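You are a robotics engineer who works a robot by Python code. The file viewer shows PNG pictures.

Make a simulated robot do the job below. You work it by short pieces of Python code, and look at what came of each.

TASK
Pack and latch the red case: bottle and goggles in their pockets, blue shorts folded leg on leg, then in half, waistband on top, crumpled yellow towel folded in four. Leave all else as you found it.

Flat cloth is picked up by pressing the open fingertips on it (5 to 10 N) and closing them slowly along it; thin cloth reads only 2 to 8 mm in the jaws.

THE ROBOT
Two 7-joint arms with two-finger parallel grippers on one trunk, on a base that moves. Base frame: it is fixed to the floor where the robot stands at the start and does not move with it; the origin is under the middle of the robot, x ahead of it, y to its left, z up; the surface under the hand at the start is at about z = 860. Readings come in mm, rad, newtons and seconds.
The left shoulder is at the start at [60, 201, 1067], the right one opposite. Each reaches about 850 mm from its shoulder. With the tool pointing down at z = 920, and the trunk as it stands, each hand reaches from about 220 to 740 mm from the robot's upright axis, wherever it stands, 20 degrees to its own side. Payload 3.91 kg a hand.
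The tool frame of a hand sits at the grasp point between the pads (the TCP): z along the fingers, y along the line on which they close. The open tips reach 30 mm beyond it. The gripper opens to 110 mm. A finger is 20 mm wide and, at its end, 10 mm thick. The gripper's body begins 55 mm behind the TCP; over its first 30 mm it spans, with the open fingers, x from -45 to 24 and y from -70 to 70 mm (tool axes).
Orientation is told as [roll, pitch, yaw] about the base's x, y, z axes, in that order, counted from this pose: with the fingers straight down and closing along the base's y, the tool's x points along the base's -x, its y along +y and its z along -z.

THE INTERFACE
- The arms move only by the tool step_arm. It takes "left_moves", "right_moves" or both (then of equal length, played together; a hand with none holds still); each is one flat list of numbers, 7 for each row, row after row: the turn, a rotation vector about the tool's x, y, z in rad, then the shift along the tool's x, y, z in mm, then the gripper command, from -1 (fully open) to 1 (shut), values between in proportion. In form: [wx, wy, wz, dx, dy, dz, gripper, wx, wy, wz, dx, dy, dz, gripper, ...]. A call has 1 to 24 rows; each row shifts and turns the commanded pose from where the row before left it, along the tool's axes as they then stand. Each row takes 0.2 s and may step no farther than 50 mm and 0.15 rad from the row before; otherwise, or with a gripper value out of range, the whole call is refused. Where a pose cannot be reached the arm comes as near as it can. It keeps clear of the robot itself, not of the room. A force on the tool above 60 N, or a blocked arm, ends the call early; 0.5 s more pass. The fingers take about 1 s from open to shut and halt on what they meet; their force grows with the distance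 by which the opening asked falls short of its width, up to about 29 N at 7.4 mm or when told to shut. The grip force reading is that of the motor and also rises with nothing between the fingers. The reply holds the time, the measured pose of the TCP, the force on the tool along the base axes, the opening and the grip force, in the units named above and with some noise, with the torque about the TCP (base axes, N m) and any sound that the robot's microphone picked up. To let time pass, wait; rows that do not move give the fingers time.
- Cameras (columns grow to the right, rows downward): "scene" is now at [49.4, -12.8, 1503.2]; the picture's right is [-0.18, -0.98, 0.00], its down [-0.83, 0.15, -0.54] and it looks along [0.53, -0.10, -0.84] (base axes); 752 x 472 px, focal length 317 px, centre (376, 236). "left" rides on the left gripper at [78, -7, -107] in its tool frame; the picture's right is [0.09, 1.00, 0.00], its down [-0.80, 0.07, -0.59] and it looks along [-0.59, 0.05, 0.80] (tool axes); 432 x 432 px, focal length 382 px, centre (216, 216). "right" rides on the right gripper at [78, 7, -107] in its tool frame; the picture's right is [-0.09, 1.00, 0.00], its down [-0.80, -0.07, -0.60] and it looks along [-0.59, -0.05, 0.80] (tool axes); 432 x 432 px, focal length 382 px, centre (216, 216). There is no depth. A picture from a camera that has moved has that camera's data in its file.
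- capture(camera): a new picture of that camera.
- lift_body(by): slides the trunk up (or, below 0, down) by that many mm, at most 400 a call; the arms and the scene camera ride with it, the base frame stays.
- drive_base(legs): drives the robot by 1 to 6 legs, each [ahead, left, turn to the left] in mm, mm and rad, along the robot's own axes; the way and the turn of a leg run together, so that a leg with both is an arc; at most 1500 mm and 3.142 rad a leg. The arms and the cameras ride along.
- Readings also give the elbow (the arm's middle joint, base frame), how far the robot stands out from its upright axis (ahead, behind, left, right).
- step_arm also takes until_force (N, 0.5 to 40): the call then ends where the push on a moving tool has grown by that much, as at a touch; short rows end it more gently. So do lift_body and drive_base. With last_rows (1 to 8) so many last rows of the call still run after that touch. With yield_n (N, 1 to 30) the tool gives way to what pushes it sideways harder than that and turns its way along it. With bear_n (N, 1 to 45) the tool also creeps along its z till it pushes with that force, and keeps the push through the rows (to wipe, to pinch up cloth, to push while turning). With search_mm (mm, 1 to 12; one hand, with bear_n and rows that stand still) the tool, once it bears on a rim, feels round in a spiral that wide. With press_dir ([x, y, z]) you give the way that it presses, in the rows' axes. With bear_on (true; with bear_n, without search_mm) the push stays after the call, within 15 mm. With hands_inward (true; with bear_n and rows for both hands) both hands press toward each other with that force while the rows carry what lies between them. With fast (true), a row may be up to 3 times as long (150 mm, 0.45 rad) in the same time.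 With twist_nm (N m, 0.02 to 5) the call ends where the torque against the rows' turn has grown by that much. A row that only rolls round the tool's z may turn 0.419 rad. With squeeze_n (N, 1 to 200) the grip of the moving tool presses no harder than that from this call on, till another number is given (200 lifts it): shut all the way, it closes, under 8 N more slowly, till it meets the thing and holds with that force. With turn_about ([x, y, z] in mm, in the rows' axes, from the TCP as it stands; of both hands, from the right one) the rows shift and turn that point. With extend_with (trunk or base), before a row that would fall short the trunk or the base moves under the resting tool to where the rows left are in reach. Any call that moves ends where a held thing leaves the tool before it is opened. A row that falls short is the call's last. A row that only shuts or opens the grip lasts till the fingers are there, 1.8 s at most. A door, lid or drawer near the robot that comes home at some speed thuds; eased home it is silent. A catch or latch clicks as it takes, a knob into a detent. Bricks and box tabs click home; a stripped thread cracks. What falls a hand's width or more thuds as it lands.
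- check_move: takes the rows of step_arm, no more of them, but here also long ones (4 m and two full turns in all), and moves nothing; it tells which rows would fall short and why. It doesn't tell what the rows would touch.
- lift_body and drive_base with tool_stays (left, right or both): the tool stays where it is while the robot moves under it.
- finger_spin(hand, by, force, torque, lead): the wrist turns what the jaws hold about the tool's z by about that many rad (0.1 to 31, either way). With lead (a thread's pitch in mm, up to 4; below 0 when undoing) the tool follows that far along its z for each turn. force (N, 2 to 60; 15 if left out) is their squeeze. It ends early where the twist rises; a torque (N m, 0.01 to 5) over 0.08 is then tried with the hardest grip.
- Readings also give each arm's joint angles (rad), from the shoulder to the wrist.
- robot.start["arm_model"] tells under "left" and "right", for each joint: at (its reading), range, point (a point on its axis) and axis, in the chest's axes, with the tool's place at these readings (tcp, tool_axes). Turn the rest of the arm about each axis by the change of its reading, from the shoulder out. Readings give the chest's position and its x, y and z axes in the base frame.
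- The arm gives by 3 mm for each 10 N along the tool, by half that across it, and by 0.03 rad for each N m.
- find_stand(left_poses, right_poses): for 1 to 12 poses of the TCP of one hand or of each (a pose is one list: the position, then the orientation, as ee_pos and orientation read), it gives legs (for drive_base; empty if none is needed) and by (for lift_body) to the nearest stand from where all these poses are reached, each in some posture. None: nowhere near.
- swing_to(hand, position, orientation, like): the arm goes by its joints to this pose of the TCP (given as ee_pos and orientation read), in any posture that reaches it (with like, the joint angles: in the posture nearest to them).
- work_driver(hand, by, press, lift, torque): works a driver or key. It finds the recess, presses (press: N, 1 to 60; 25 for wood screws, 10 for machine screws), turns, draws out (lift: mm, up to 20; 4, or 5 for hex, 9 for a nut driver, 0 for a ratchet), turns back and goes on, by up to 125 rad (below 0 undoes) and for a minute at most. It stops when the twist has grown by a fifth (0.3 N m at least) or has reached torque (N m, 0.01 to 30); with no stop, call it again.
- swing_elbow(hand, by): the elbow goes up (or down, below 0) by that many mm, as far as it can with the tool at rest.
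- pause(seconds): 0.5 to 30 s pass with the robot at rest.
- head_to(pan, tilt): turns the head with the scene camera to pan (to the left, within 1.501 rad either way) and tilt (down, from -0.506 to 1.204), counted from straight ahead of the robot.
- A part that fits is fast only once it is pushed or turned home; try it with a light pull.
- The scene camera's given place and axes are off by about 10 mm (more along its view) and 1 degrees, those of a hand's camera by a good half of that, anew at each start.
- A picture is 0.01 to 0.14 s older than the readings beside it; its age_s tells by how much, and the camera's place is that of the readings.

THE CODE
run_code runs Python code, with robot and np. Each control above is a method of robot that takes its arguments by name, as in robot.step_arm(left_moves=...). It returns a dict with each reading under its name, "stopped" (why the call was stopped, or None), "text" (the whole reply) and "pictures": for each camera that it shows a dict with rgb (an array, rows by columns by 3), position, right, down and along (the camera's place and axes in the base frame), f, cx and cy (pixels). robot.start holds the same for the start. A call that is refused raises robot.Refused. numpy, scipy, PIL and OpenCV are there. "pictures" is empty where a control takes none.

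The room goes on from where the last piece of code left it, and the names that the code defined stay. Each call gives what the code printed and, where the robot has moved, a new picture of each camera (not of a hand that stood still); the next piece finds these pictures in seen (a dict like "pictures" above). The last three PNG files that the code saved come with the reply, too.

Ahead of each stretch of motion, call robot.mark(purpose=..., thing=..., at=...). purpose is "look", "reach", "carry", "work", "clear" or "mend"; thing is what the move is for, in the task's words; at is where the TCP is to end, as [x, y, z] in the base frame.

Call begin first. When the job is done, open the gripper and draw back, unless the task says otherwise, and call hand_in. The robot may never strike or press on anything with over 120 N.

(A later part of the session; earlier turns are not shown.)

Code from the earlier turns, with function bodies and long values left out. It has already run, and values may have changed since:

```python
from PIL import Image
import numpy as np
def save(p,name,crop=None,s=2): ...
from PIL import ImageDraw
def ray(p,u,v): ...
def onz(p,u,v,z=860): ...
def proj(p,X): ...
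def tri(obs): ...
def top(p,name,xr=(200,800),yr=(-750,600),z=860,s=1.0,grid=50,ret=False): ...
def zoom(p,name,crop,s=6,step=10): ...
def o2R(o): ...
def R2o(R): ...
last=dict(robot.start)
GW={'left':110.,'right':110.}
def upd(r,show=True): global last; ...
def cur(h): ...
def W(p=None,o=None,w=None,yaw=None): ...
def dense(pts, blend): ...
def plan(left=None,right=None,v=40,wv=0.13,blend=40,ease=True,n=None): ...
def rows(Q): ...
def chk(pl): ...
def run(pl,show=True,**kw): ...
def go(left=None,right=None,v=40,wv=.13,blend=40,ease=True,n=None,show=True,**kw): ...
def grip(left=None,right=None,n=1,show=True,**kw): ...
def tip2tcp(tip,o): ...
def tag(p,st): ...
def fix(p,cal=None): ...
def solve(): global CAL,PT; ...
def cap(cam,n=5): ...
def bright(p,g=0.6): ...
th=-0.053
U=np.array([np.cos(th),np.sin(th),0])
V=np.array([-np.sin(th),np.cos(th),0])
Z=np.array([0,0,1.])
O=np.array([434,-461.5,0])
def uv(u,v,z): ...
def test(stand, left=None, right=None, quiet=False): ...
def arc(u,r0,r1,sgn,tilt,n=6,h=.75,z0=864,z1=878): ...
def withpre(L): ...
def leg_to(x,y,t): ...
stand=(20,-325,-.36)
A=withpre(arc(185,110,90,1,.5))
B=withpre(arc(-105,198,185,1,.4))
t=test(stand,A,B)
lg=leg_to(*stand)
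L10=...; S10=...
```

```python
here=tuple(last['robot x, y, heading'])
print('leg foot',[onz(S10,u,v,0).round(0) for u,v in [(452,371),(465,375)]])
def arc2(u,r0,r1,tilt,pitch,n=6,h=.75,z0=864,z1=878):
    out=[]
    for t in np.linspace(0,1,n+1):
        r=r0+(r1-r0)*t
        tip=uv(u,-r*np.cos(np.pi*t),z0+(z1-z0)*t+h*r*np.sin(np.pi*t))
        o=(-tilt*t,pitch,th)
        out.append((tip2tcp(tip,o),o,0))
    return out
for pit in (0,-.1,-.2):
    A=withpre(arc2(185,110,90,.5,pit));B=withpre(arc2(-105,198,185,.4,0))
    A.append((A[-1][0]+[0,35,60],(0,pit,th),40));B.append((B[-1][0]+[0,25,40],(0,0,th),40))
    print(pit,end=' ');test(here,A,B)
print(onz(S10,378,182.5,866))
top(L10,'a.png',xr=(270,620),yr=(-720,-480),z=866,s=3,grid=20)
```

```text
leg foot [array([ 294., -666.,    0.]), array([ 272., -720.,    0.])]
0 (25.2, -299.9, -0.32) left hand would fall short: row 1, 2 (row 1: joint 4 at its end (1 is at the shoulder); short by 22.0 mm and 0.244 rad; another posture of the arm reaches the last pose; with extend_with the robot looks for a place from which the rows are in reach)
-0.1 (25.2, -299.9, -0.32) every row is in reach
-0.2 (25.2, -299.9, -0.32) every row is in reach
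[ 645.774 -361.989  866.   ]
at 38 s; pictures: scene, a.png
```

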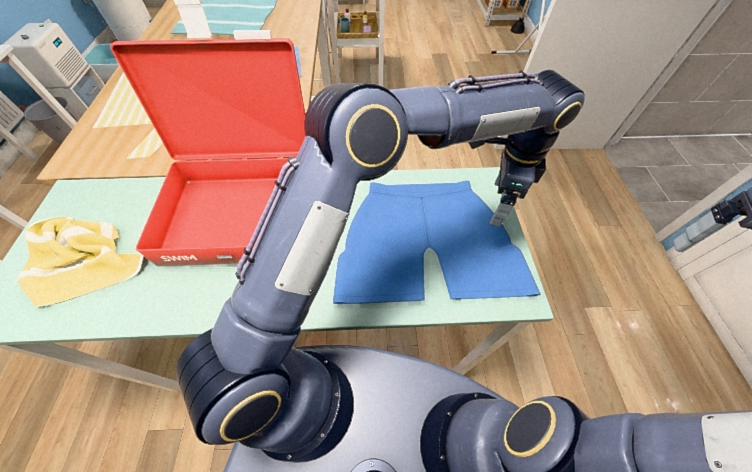

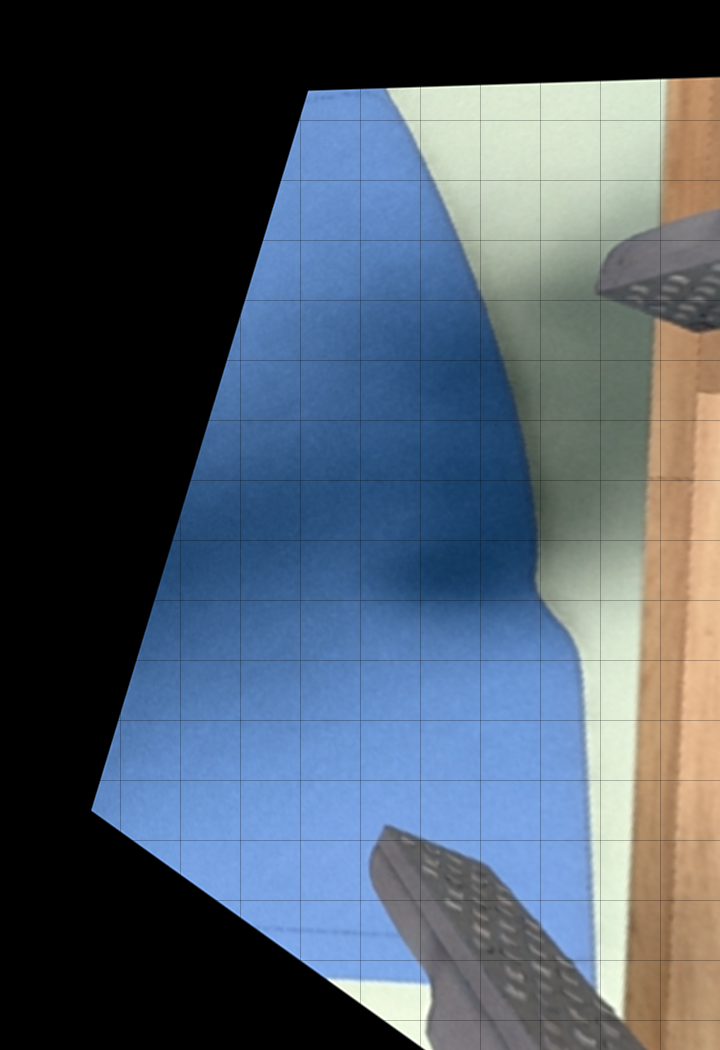

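```python
oA=(0,-.12,th);oB=(0,0,th)
uA,uB=183,-105
gA=tip2tcp(uv(uA,-105,875),oA);gB=tip2tcp(uv(uB,-192,874),oB)
pl=plan(left=[W(gA+[-12,6,55],oA,w=44),W(gA)],right=[W(gB+[0,-5,60],oB,w=44),W(gB)],v=40,blend=35)
chk(pl)
robot.mark(purpose='reach',thing='blue shorts',at=[float(x) for x in gA])
run(pl)
S11=cap('scene',3);L11=cap('left',3);R11=cap('right',3)
```

```text
rows 18 every row is in reach
t 42.1 stopped: None
  left [606.9, -576.2, 904.2] [0.0, -0.12, -0.051] F [0.1, -0.3, -0.3] w 44.5 gf 0.1
  right [319.0, -647.0, 903.3] [-0.002, 0.0, -0.056] F [0.5, -0.4, -0.2] w 43.9 gf 0.0
  >> left joints allow a turn about the tool's z of: [3.84, -2.269] | right joints allow a turn about the tool's z of: [4.189, -3.491] | the trunk leant on something, up to 11 N | stops so far: 1
at 42 s; pictures: scene, right, left
```

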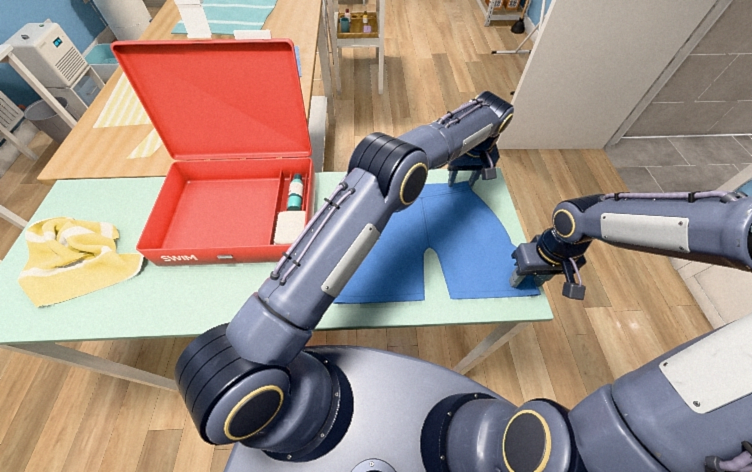

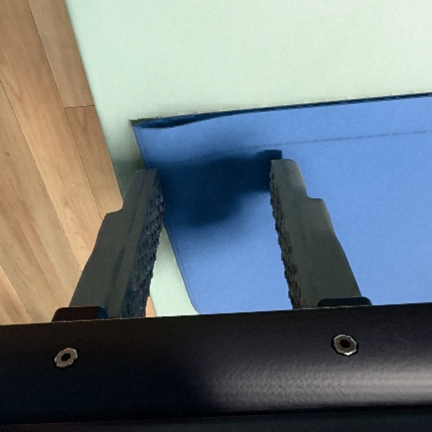

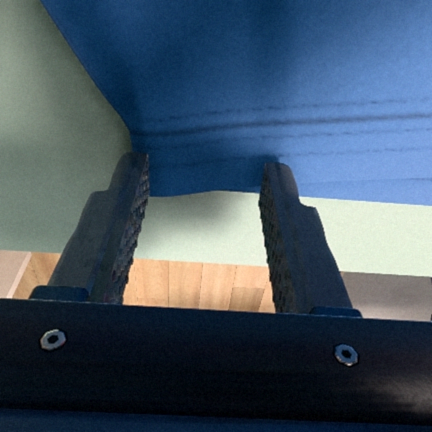

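```python
print(last['text'])
robot.mark(purpose='look',thing='what the base touches',at=[float(x) for x in last['left_ee_pos']])
r=upd(robot.head_to(pan=-1.2,tilt=1.2))
S12=cap('scene',4)
save(S12,'a.png',None,2)
top(S12,'b.png',xr=(-900,900),yr=(-1500,300),z=0,s=.6,grid=100)
```

```text
clock: 42.1
left_ee_pos: [606.9, -576.2, 904.2]
left_orientation: [0.0, -0.12, -0.051]
left_wrist_force: [0.1, -0.3, -0.3]
left_moment: [0.04, 0.01, 0.0]
left_grip_width: 44.5
left_grasp_force: 0.1
left_joint angles: [-0.511, 1.408, -0.145, 0.541, -0.262, 1.276, 0.817]
left_elbow: [379.0, -345.0, 1174.0]
right_ee_pos: [319.0, -647.0, 903.3]
right_orientation: [-0.002, 0.0, -0.056]
right_wrist_force: [0.5, -0.4, -0.2]
right_moment: [0.04, 0.06, 0.0]
right_grip_width: 43.9
right_grasp_force: 0.0
right_joint angles: [0.178, 0.449, 0.147, 2.072, -0.658, 0.721, 0.211]
right_elbow: [114.0, -676.0, 1344.0]
left joints allow a turn about the tool's z of: [3.84, -2.269]
right joints allow a turn about the tool's z of: [4.189, -3.491]
the trunk leant on something, up to 11 N
trunk travel left (down, up): [-510.0, 80.0]
robot x, y, heading: [25.1, -299.9, -0.32]
stands out: [680.0, 290.0, 300.0, 400.0]
chest position: [25.4, -300.1, 1066.1]
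chest axes: [[0.9493, -0.3143, -0.0014], [0.3143, 0.9493, 0.0012], [0.0009, -0.0016, 1.0]]
head pan, tilt: [0.22, 0.998]
stops so far: 1
t 44.1 stopped: None
  left [607.0, -576.1, 904.2] [0.0, -0.12, -0.051] F [0.2, -0.5, 0.0] w 44.5 gf 0.0
  right [319.2, -647.0, 903.2] [0.0, -0.002, -0.049] F [0.0, -0.4, -0.2] w 43.9 gf 0.1
  >> the trunk leant on something, up to 11 N | stops so far: 1
at 44 s; pictures: scene, a.png, b.png
```

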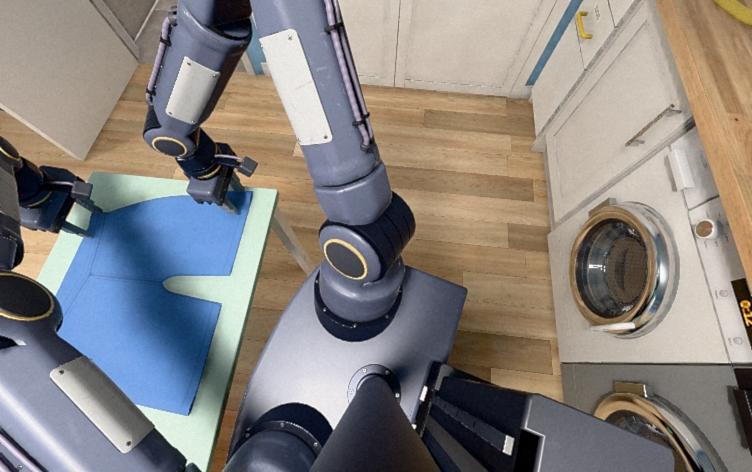

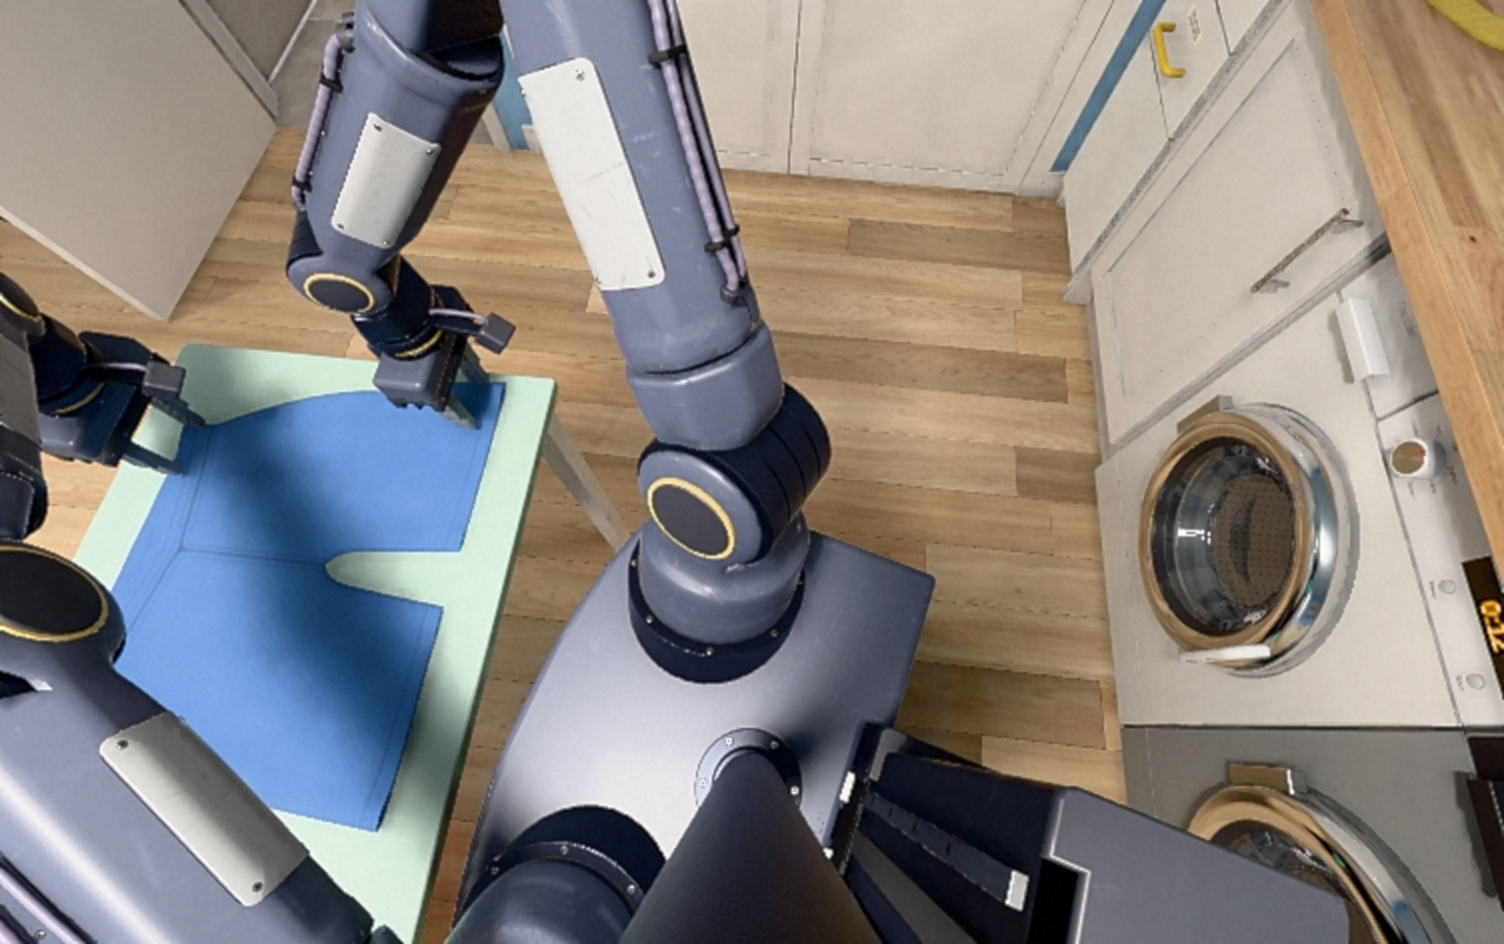

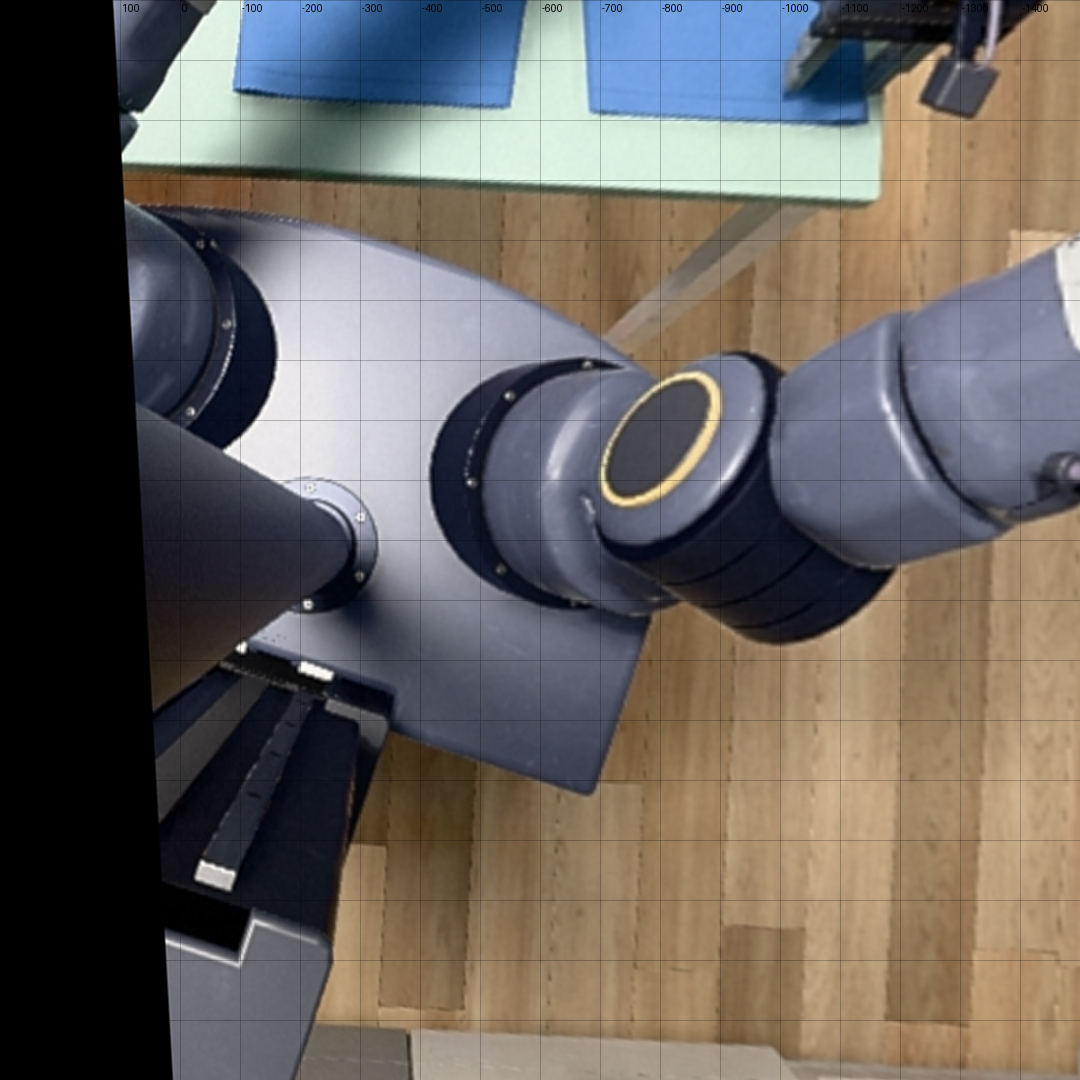

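```python
stand=(3,-328,-.32)
def arc2(u,r0,r1,tilt,pitch,n=6,h=.75,z0=864,z1=878):
    out=[]
    for t in np.linspace(0,1,n+1):
        r=r0+(r1-r0)*t
        tip=uv(u,-r*np.cos(np.pi*t),z0+(z1-z0)*t+h*r*np.sin(np.pi*t))
        o=(-tilt*t,pitch,th)
        out.append((tip2tcp(tip,o),o,0))
    return out
A=arc2(183,106,88,.5,-.12);B=arc2(-105,192,175,.35,0)
A.append((A[-1][0]+[0,35,60],(0,-.12,th),40));B.append((B[-1][0]+[0,25,40],(0,0,th),40))
t=test(stand,A,B)
if 'every row' in t:
    robot.mark(purpose='mend',thing='trunk off the table edge',at=[float(x) for x in last['left_ee_pos']])
    upd(robot.drive_base(legs=[leg_to(*stand)],tool_stays='both'))
    upd(robot.head_to(pan=0.22,tilt=1.0))
    print(last['robot x, y, heading'])
```

```text
(3, -328, -0.32) every row is in reach
t 45.7 stopped: None
  left [607.7, -577.1, 904.8] [0.0, -0.12, -0.054] F [0.0, -0.2, -0.1] w 44.5 gf 0.1
  right [319.2, -648.6, 903.4] [0.0, -0.002, -0.052] F [0.2, -0.4, -0.1] w 43.9 gf 0.1
  >> the trunk leant on something, up to 10 N | stops so far: 1
t 47.7 stopped: None
  left [607.7, -577.1, 904.7] [0.0, -0.12, -0.054] F [0.2, -0.3, -0.6] w 44.5 gf 0.0
  right [319.3, -648.3, 903.5] [0.0, 0.0, -0.051] F [0.1, -0.3, -0.2] w 43.9 gf 0.0
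  >> stops so far: 1
[3.5, -327.2, -0.32]
at 48 s; pictures: scene
```

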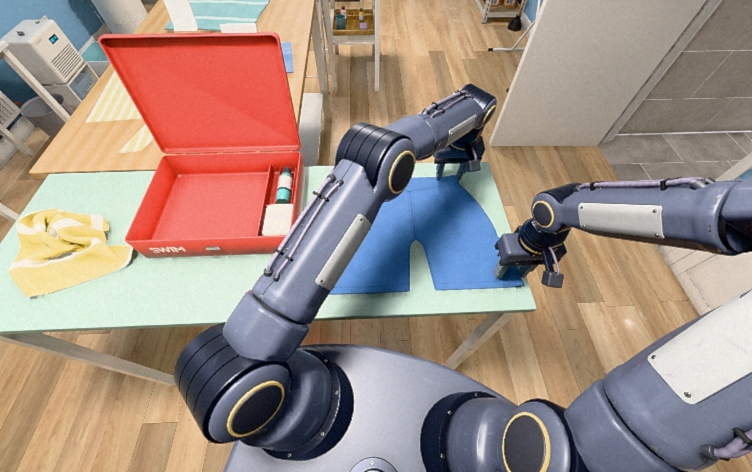

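```python
L13=cap('left',3);R13=cap('right',3)
def tips(h,z=None):
    c=cur(h);R=o2R(c[3:6]);w=last[h+'_grip_width'];out=[]
    for s in (-1,1):
        out.append([c[:3]+R@np.array([x,s*(w/2+d),30.]) for x,d in ((10,0),(-10,0),(-10,10),(10,10))])
    return np.array(out)
def topmark(p,name,c,half=60,z=866,s=6,polys=(),g=1.0):
    xr=(int(c[0]-half),int(c[0]+half));yr=(int(c[1]-half),int(c[1]+half))
    top(bright(p,g),name,xr,yr,z,s,grid=10 if half<=70 else 20)
    I=Image.open(name);D=ImageDraw.Draw(I)
    for P_ in polys:
        pts=[((yr[1]-q[1])*s,(xr[1]-q[0])*s) for q in P_];D.line(pts+pts[:1],fill=(255,0,0),width=1)
    I.save(name)
topmark(L13,'a.png',cur('left'),polys=tips('left'),g=.7)
topmark(R13,'b.png',cur('right'),polys=tips('right'),g=.7)
```

```text
at 48 s; pictures: a.png, b.png
```

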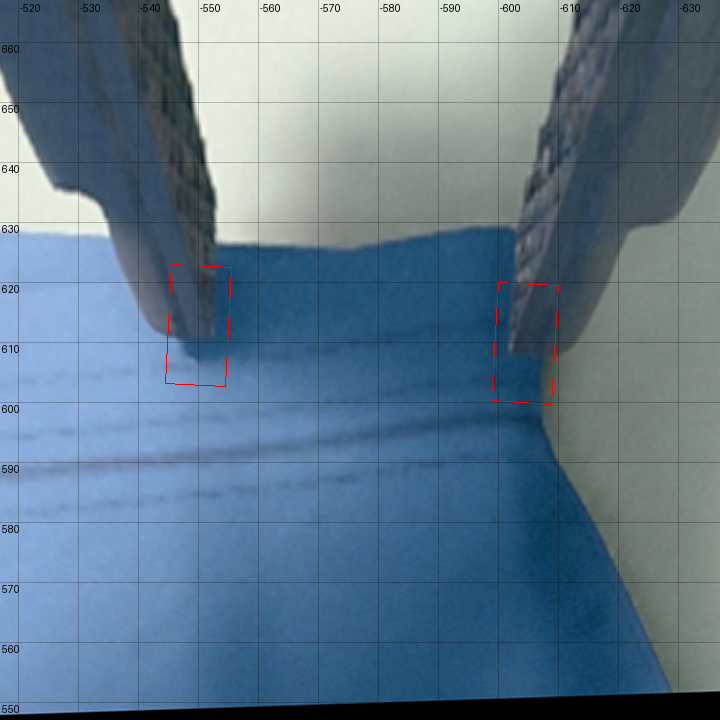

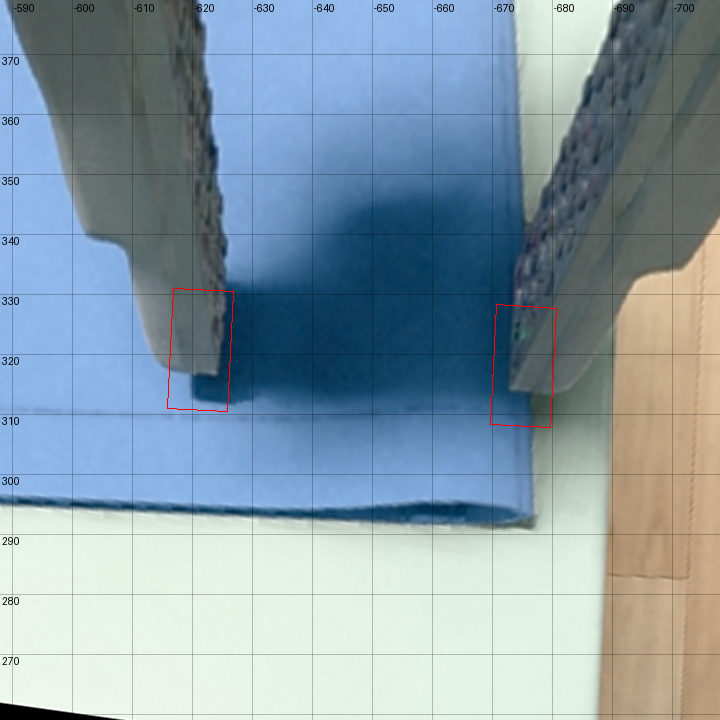

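```python
robot.mark(purpose='reach',thing='blue shorts',at=[607.,-577.,893.])
a=cur('left');b=cur('right')
pl=plan(left=[W(a[:3]+[0,0,-6])],right=[W(b[:3]+[0,2,-6])],n=2,ease=False)
for h in pl: pl[h]=np.vstack([pl[h]]+[pl[h][-1:]]*4)
run(pl,bear_n=7,bear_on=True,squeeze_n=200)
```

```text
t 49.0 stopped: None
  left [608.3, -577.4, 893.6] [0.0, -0.12, -0.054] F [-1.8, -0.4, 7.4] w 44.5 gf 0.1
  right [319.2, -646.9, 892.4] [0.002, -0.003, -0.052] F [0.2, -1.6, 8.7] w 43.9 gf 0.1
  >> left joints allow a turn about the tool's z of: [3.84, -2.443] | right joints allow a turn about the tool's z of: [4.189, -3.665] | stops so far: 1
at 49 s; pictures: scene, right, left
```

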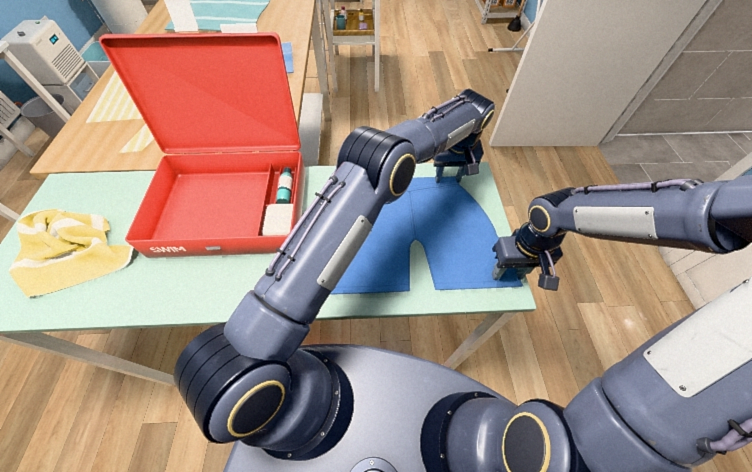

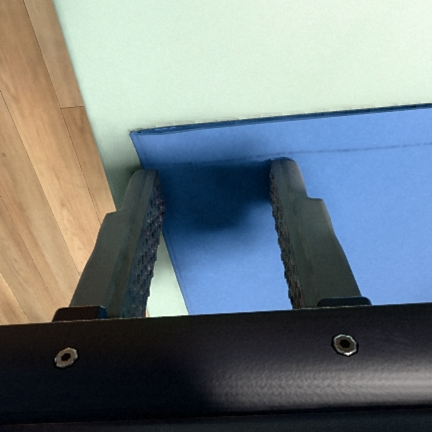

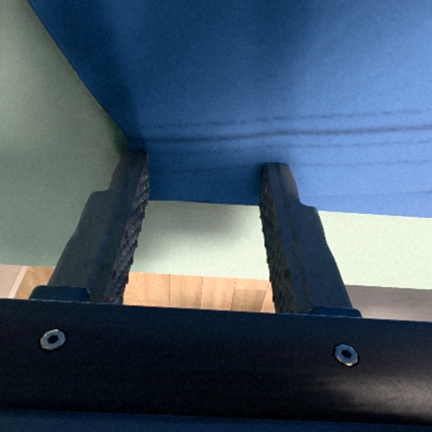

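```python
robot.mark(purpose='work',thing='blue shorts',at=[609.,-557.,893.])
a=cur('left');b=cur('right')
pl=plan(left=[W(a[:3]+19*V,w=0)],right=[W(b[:3]+19*V,w=0)],n=9,ease=False)
for h in pl: pl[h]=np.vstack([pl[h]]+[pl[h][-1:]]*3)
run(pl,bear_n=7)
L14=cap('left',3);R14=cap('right',3)
zoom(bright(L14,.7),'a.png',(100,60,320,310),4,20)
zoom(bright(R14,.7),'b.png',(100,60,320,310),4,20)
```

```text
t 51.6 stopped: None
  left [608.8, -560.2, 893.8] [-0.009, -0.115, -0.058] F [-2.7, -3.2, 7.0] w 6.8 gf 7.2
  right [321.4, -627.9, 893.5] [-0.002, -0.01, -0.056] F [2.7, -0.9, 6.7] w 3.6 gf 29.3
  >> left joints allow a turn about the tool's z of: [3.84, -2.443] | right joints allow a turn about the tool's z of: [4.189, -3.84] | stops so far: 1
at 52 s; pictures: scene, right, left, a.png, b.png
```

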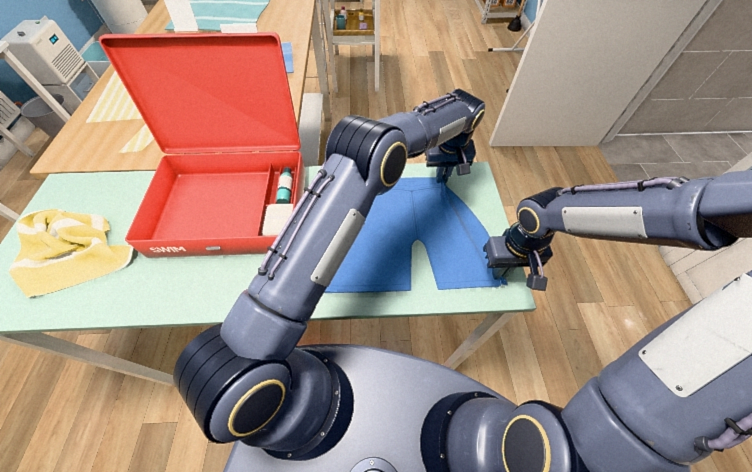

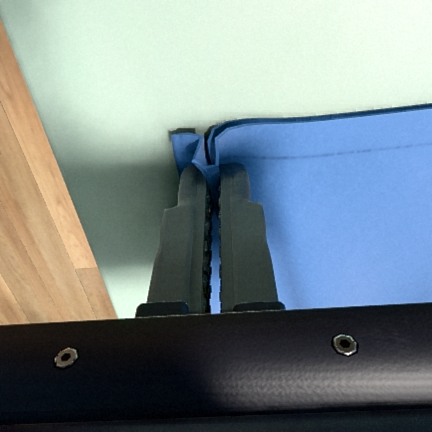

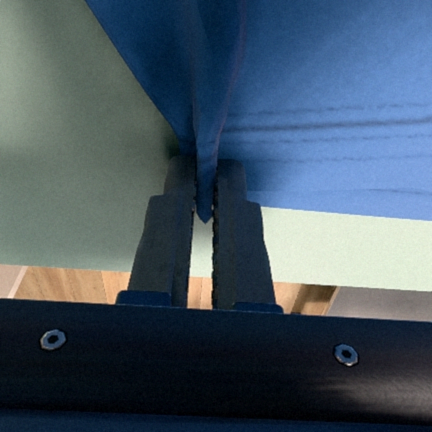

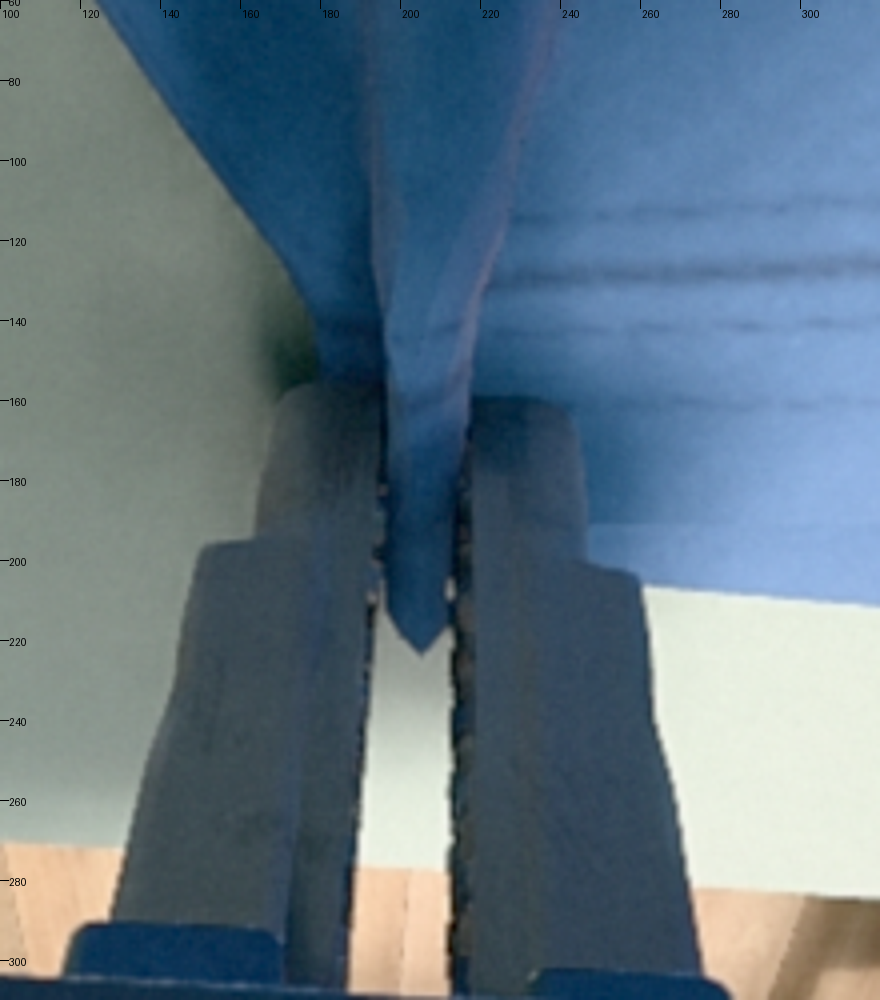

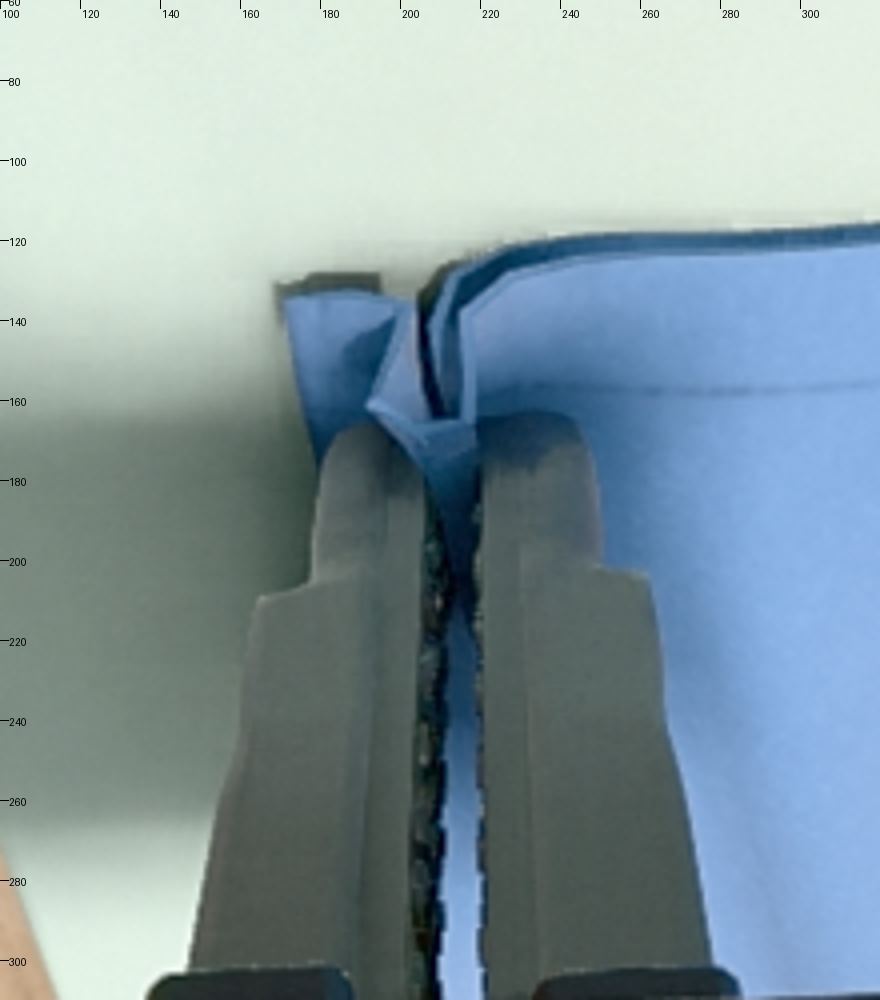

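```python
def tip(h):
    c=cur(h);return c[:3]+30*o2R(c[3:6])[:,2]
def foldarc(h,end,o_end,height,n):
    t0=tip(h);c=cur(h);Q=[]
    s=np.linspace(0,1,n+1);s=0.5*s+0.5*(3*s**2-2*s**3)
    for t in s:
        f=(1-np.cos(np.pi*t))/2
        p=t0+(end-t0)*f+Z*height*np.sin(np.pi*t)
        o=c[3:6]+(np.array(o_end)-c[3:6])*t
        Q.append(np.r_[tip2tcp(p,o),o,GW[h]])
    return np.array(Q)
for h in ('left','right'): print(h,(tip(h)-O)@U,(tip(h)-O)@V,tip(h)[2])
ua=(tip('left')-O)@U;ub=(tip('right')-O)@U
pl={'left':foldarc('left',uv(ua,82,879),(-.5,-.12,th),64,20),'right':foldarc('right',uv(ub,165,878),(-.35,0,th),122,20)}
chk(pl)
robot.mark(purpose='work',thing='blue shorts',at=[float(x) for x in pl['left'][-1,:3]])
run(pl)
S15=cap('scene',4);L15=cap('left',3);R15=cap('right',3)
top(S15,'a.png',xr=(230,720),yr=(-740,-180),z=868,s=2.2)
```

```text
left 183.22407041211392 -89.58854918523224 863.9993634370894
right -103.3270055411969 -172.1922520414104 863.5015599844801
rows 20 every row is in reach
t 56.1 stopped: None
  left [618.5, -371.0, 903.4] [-0.49, -0.12, -0.052] F [-2.9, 0.8, 0.0] w 6.3 gf 5.9
  right [338.2, -278.2, 904.1] [-0.349, 0.002, -0.051] F [2.3, -0.9, 1.3] w 3.6 gf 29.6
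  >> left joints allow a turn about the tool's z of: [3.84, -3.316] | right joints allow a turn about the tool's z of: [2.618, -4.538] | stops so far: 1
at 56 s; pictures: scene, right, left, a.png
```

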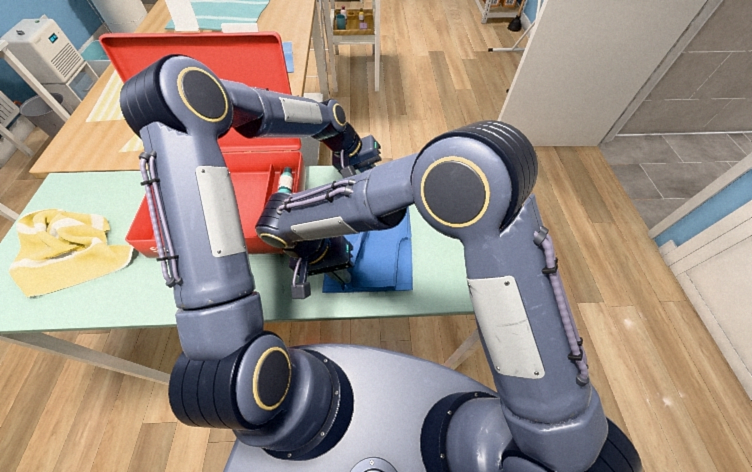

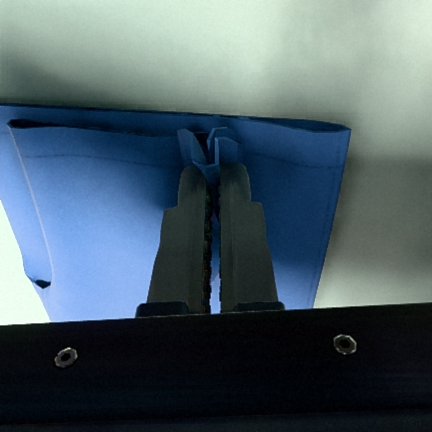

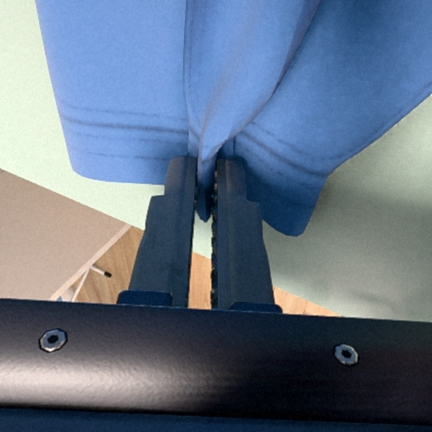

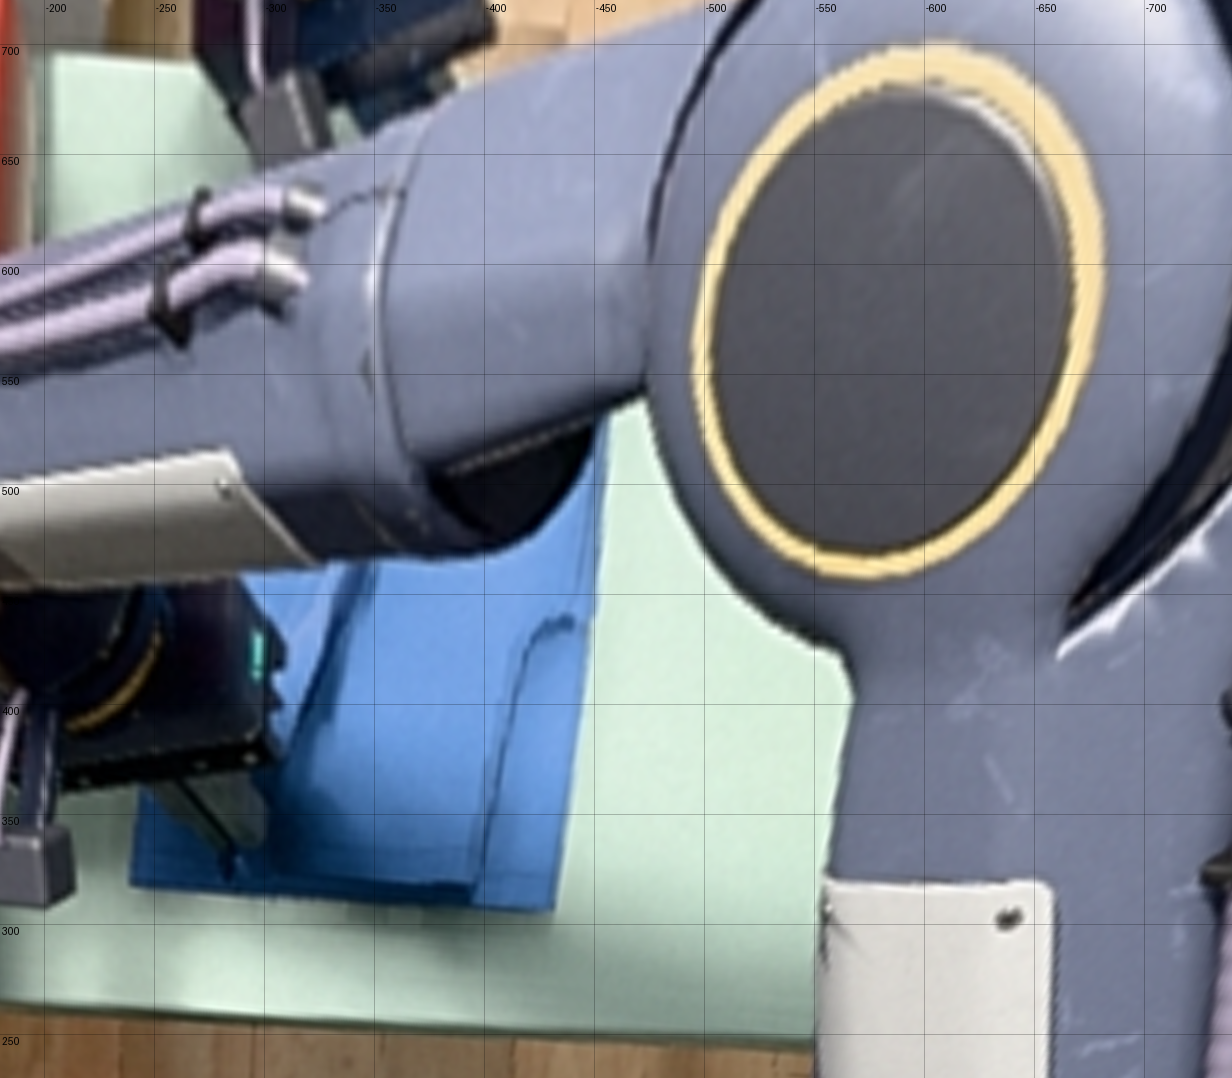

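```python
zoom(bright(R15,.6),'a.png',(0,80,400,330),3.5,20)
zoom(bright(L15,.7),'b.png',(0,0,432,300),3,20)
print([onz(R15,u,v,868).round(0) for u,v in [(9,123),(350,128),(42,286)]],[onz(L15,u,v,868).round(0) for u,v in [(73,175),(303,235),(37,0)]])
top(bright(R15,.6),'c.png',xr=(280,480),yr=(-470,-210),z=868,s=4,grid=20)
```

```text
[array([ 316., -400.,  868.]), array([ 316., -238.,  868.]), array([ 443., -444.,  868.])] [array([ 658., -481.,  868.]), array([ 645., -344.,  868.]), array([ 567., -468.,  868.])]
at 56 s; pictures: a.png, b.png, c.png
```

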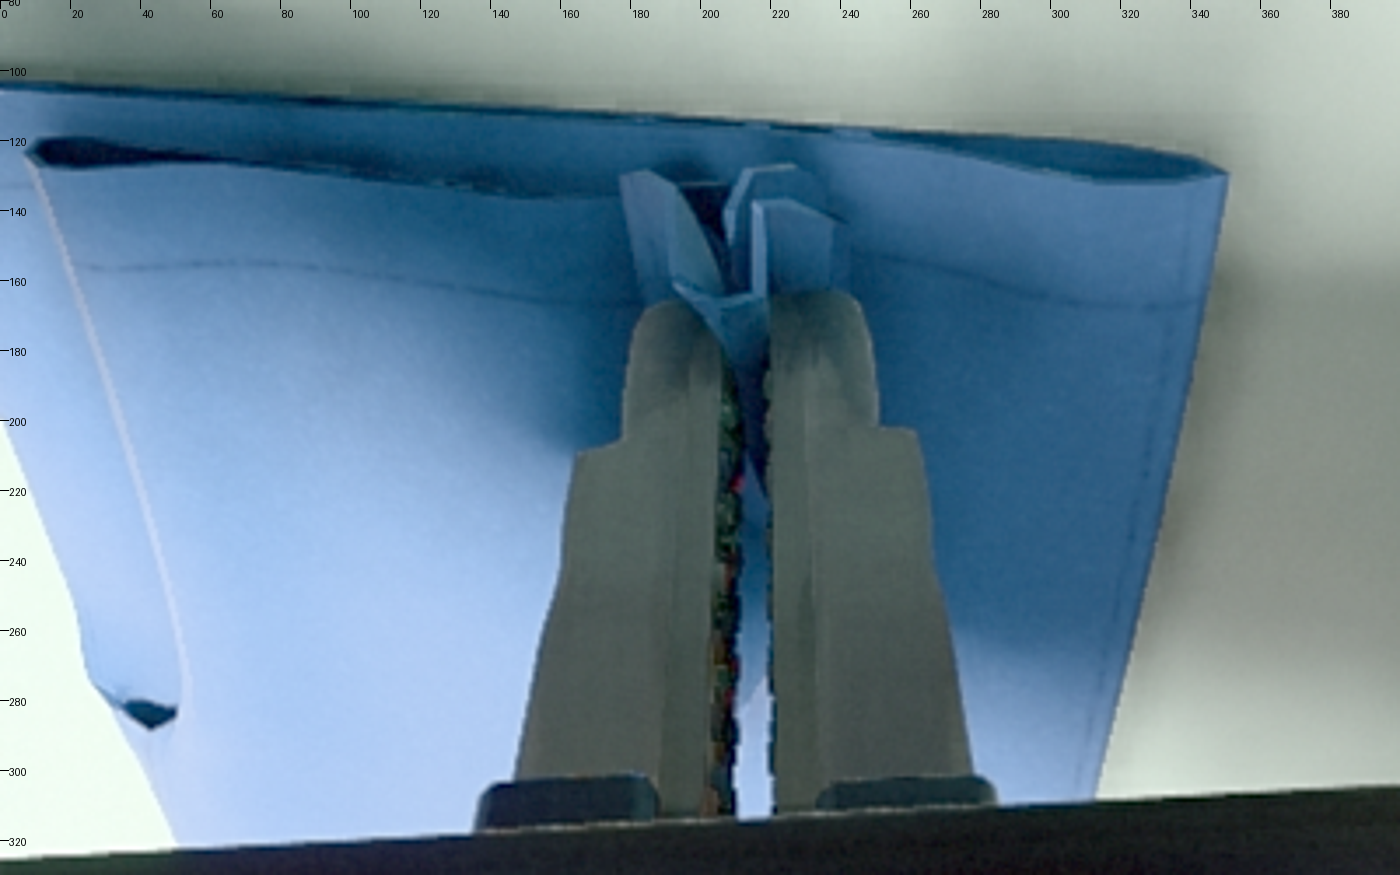

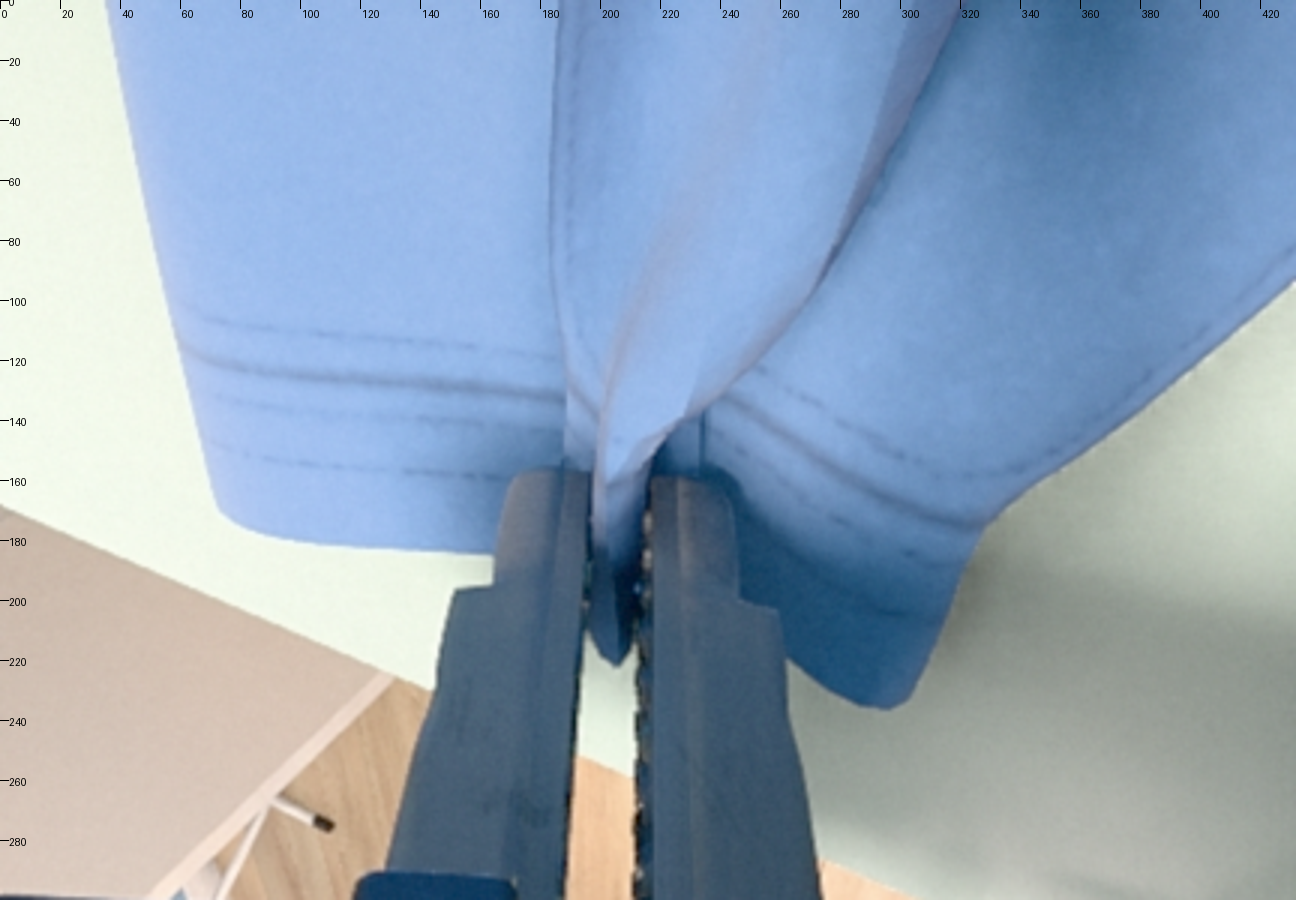

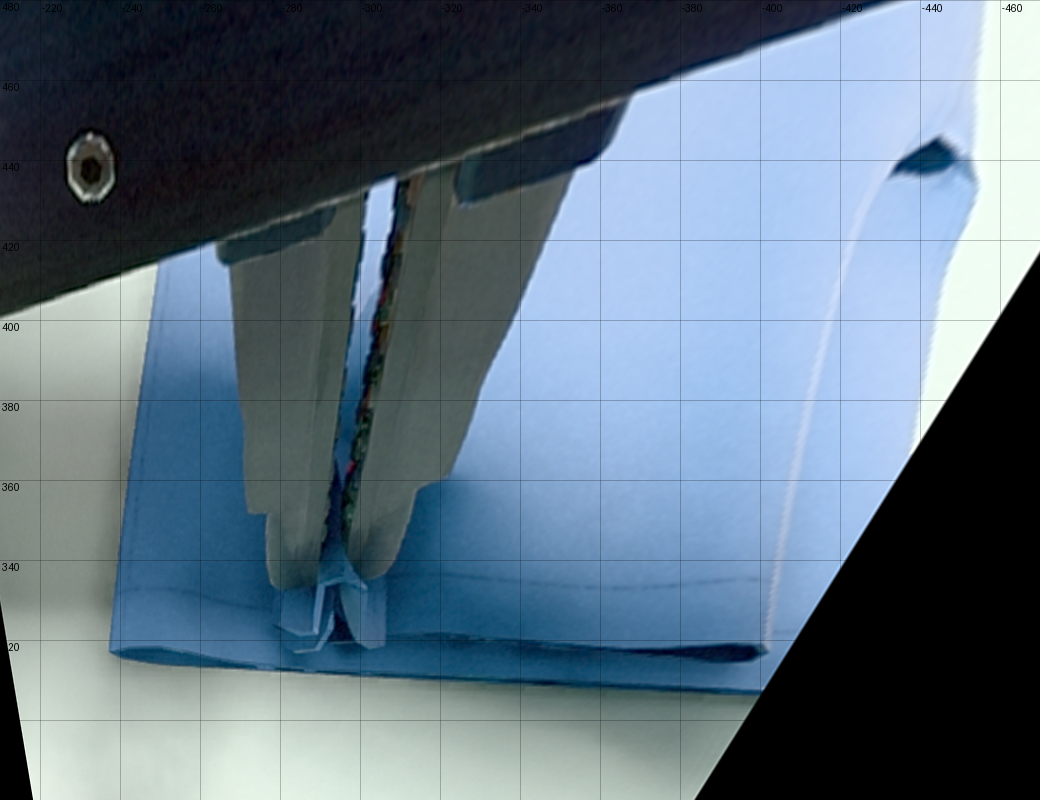

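```python
a=cur('left');b=cur('right')
robot.mark(purpose='work',thing='blue shorts',at=[float(x) for x in a[:3]-10*V])
go(left=[W(a[:3]-5*V+3*Z),W(a[:3]-10*V)],right=[W(b[:3]-13*V+4*Z-2*U),W(b[:3]-26*V-4*U)],v=8,blend=10)
S16=cap('scene',4);L16=cap('left',3);R16=cap('right',3)
top(bright(R16,.6),'c.png',xr=(280,480),yr=(-480,-210),z=868,s=4,grid=20)
top(bright(L16,.7),'b.png',xr=(520,680),yr=(-500,-290),z=868,s=4,grid=20)
```

```text
t 57.6 stopped: None
  left [618.1, -381.0, 903.2] [-0.49, -0.12, -0.052] F [-2.4, 1.1, 0.5] w 6.3 gf 6.1
  right [333.1, -304.3, 904.2] [-0.347, 0.003, -0.051] F [2.6, 0.2, 1.4] w 3.6 gf 28.7
  >> left joints allow a turn about the tool's z of: [3.84, -3.316] | right joints allow a turn about the tool's z of: [2.618, -4.538] | stops so far: 1
at 58 s; pictures: scene, right, left, c.png, b.png
```

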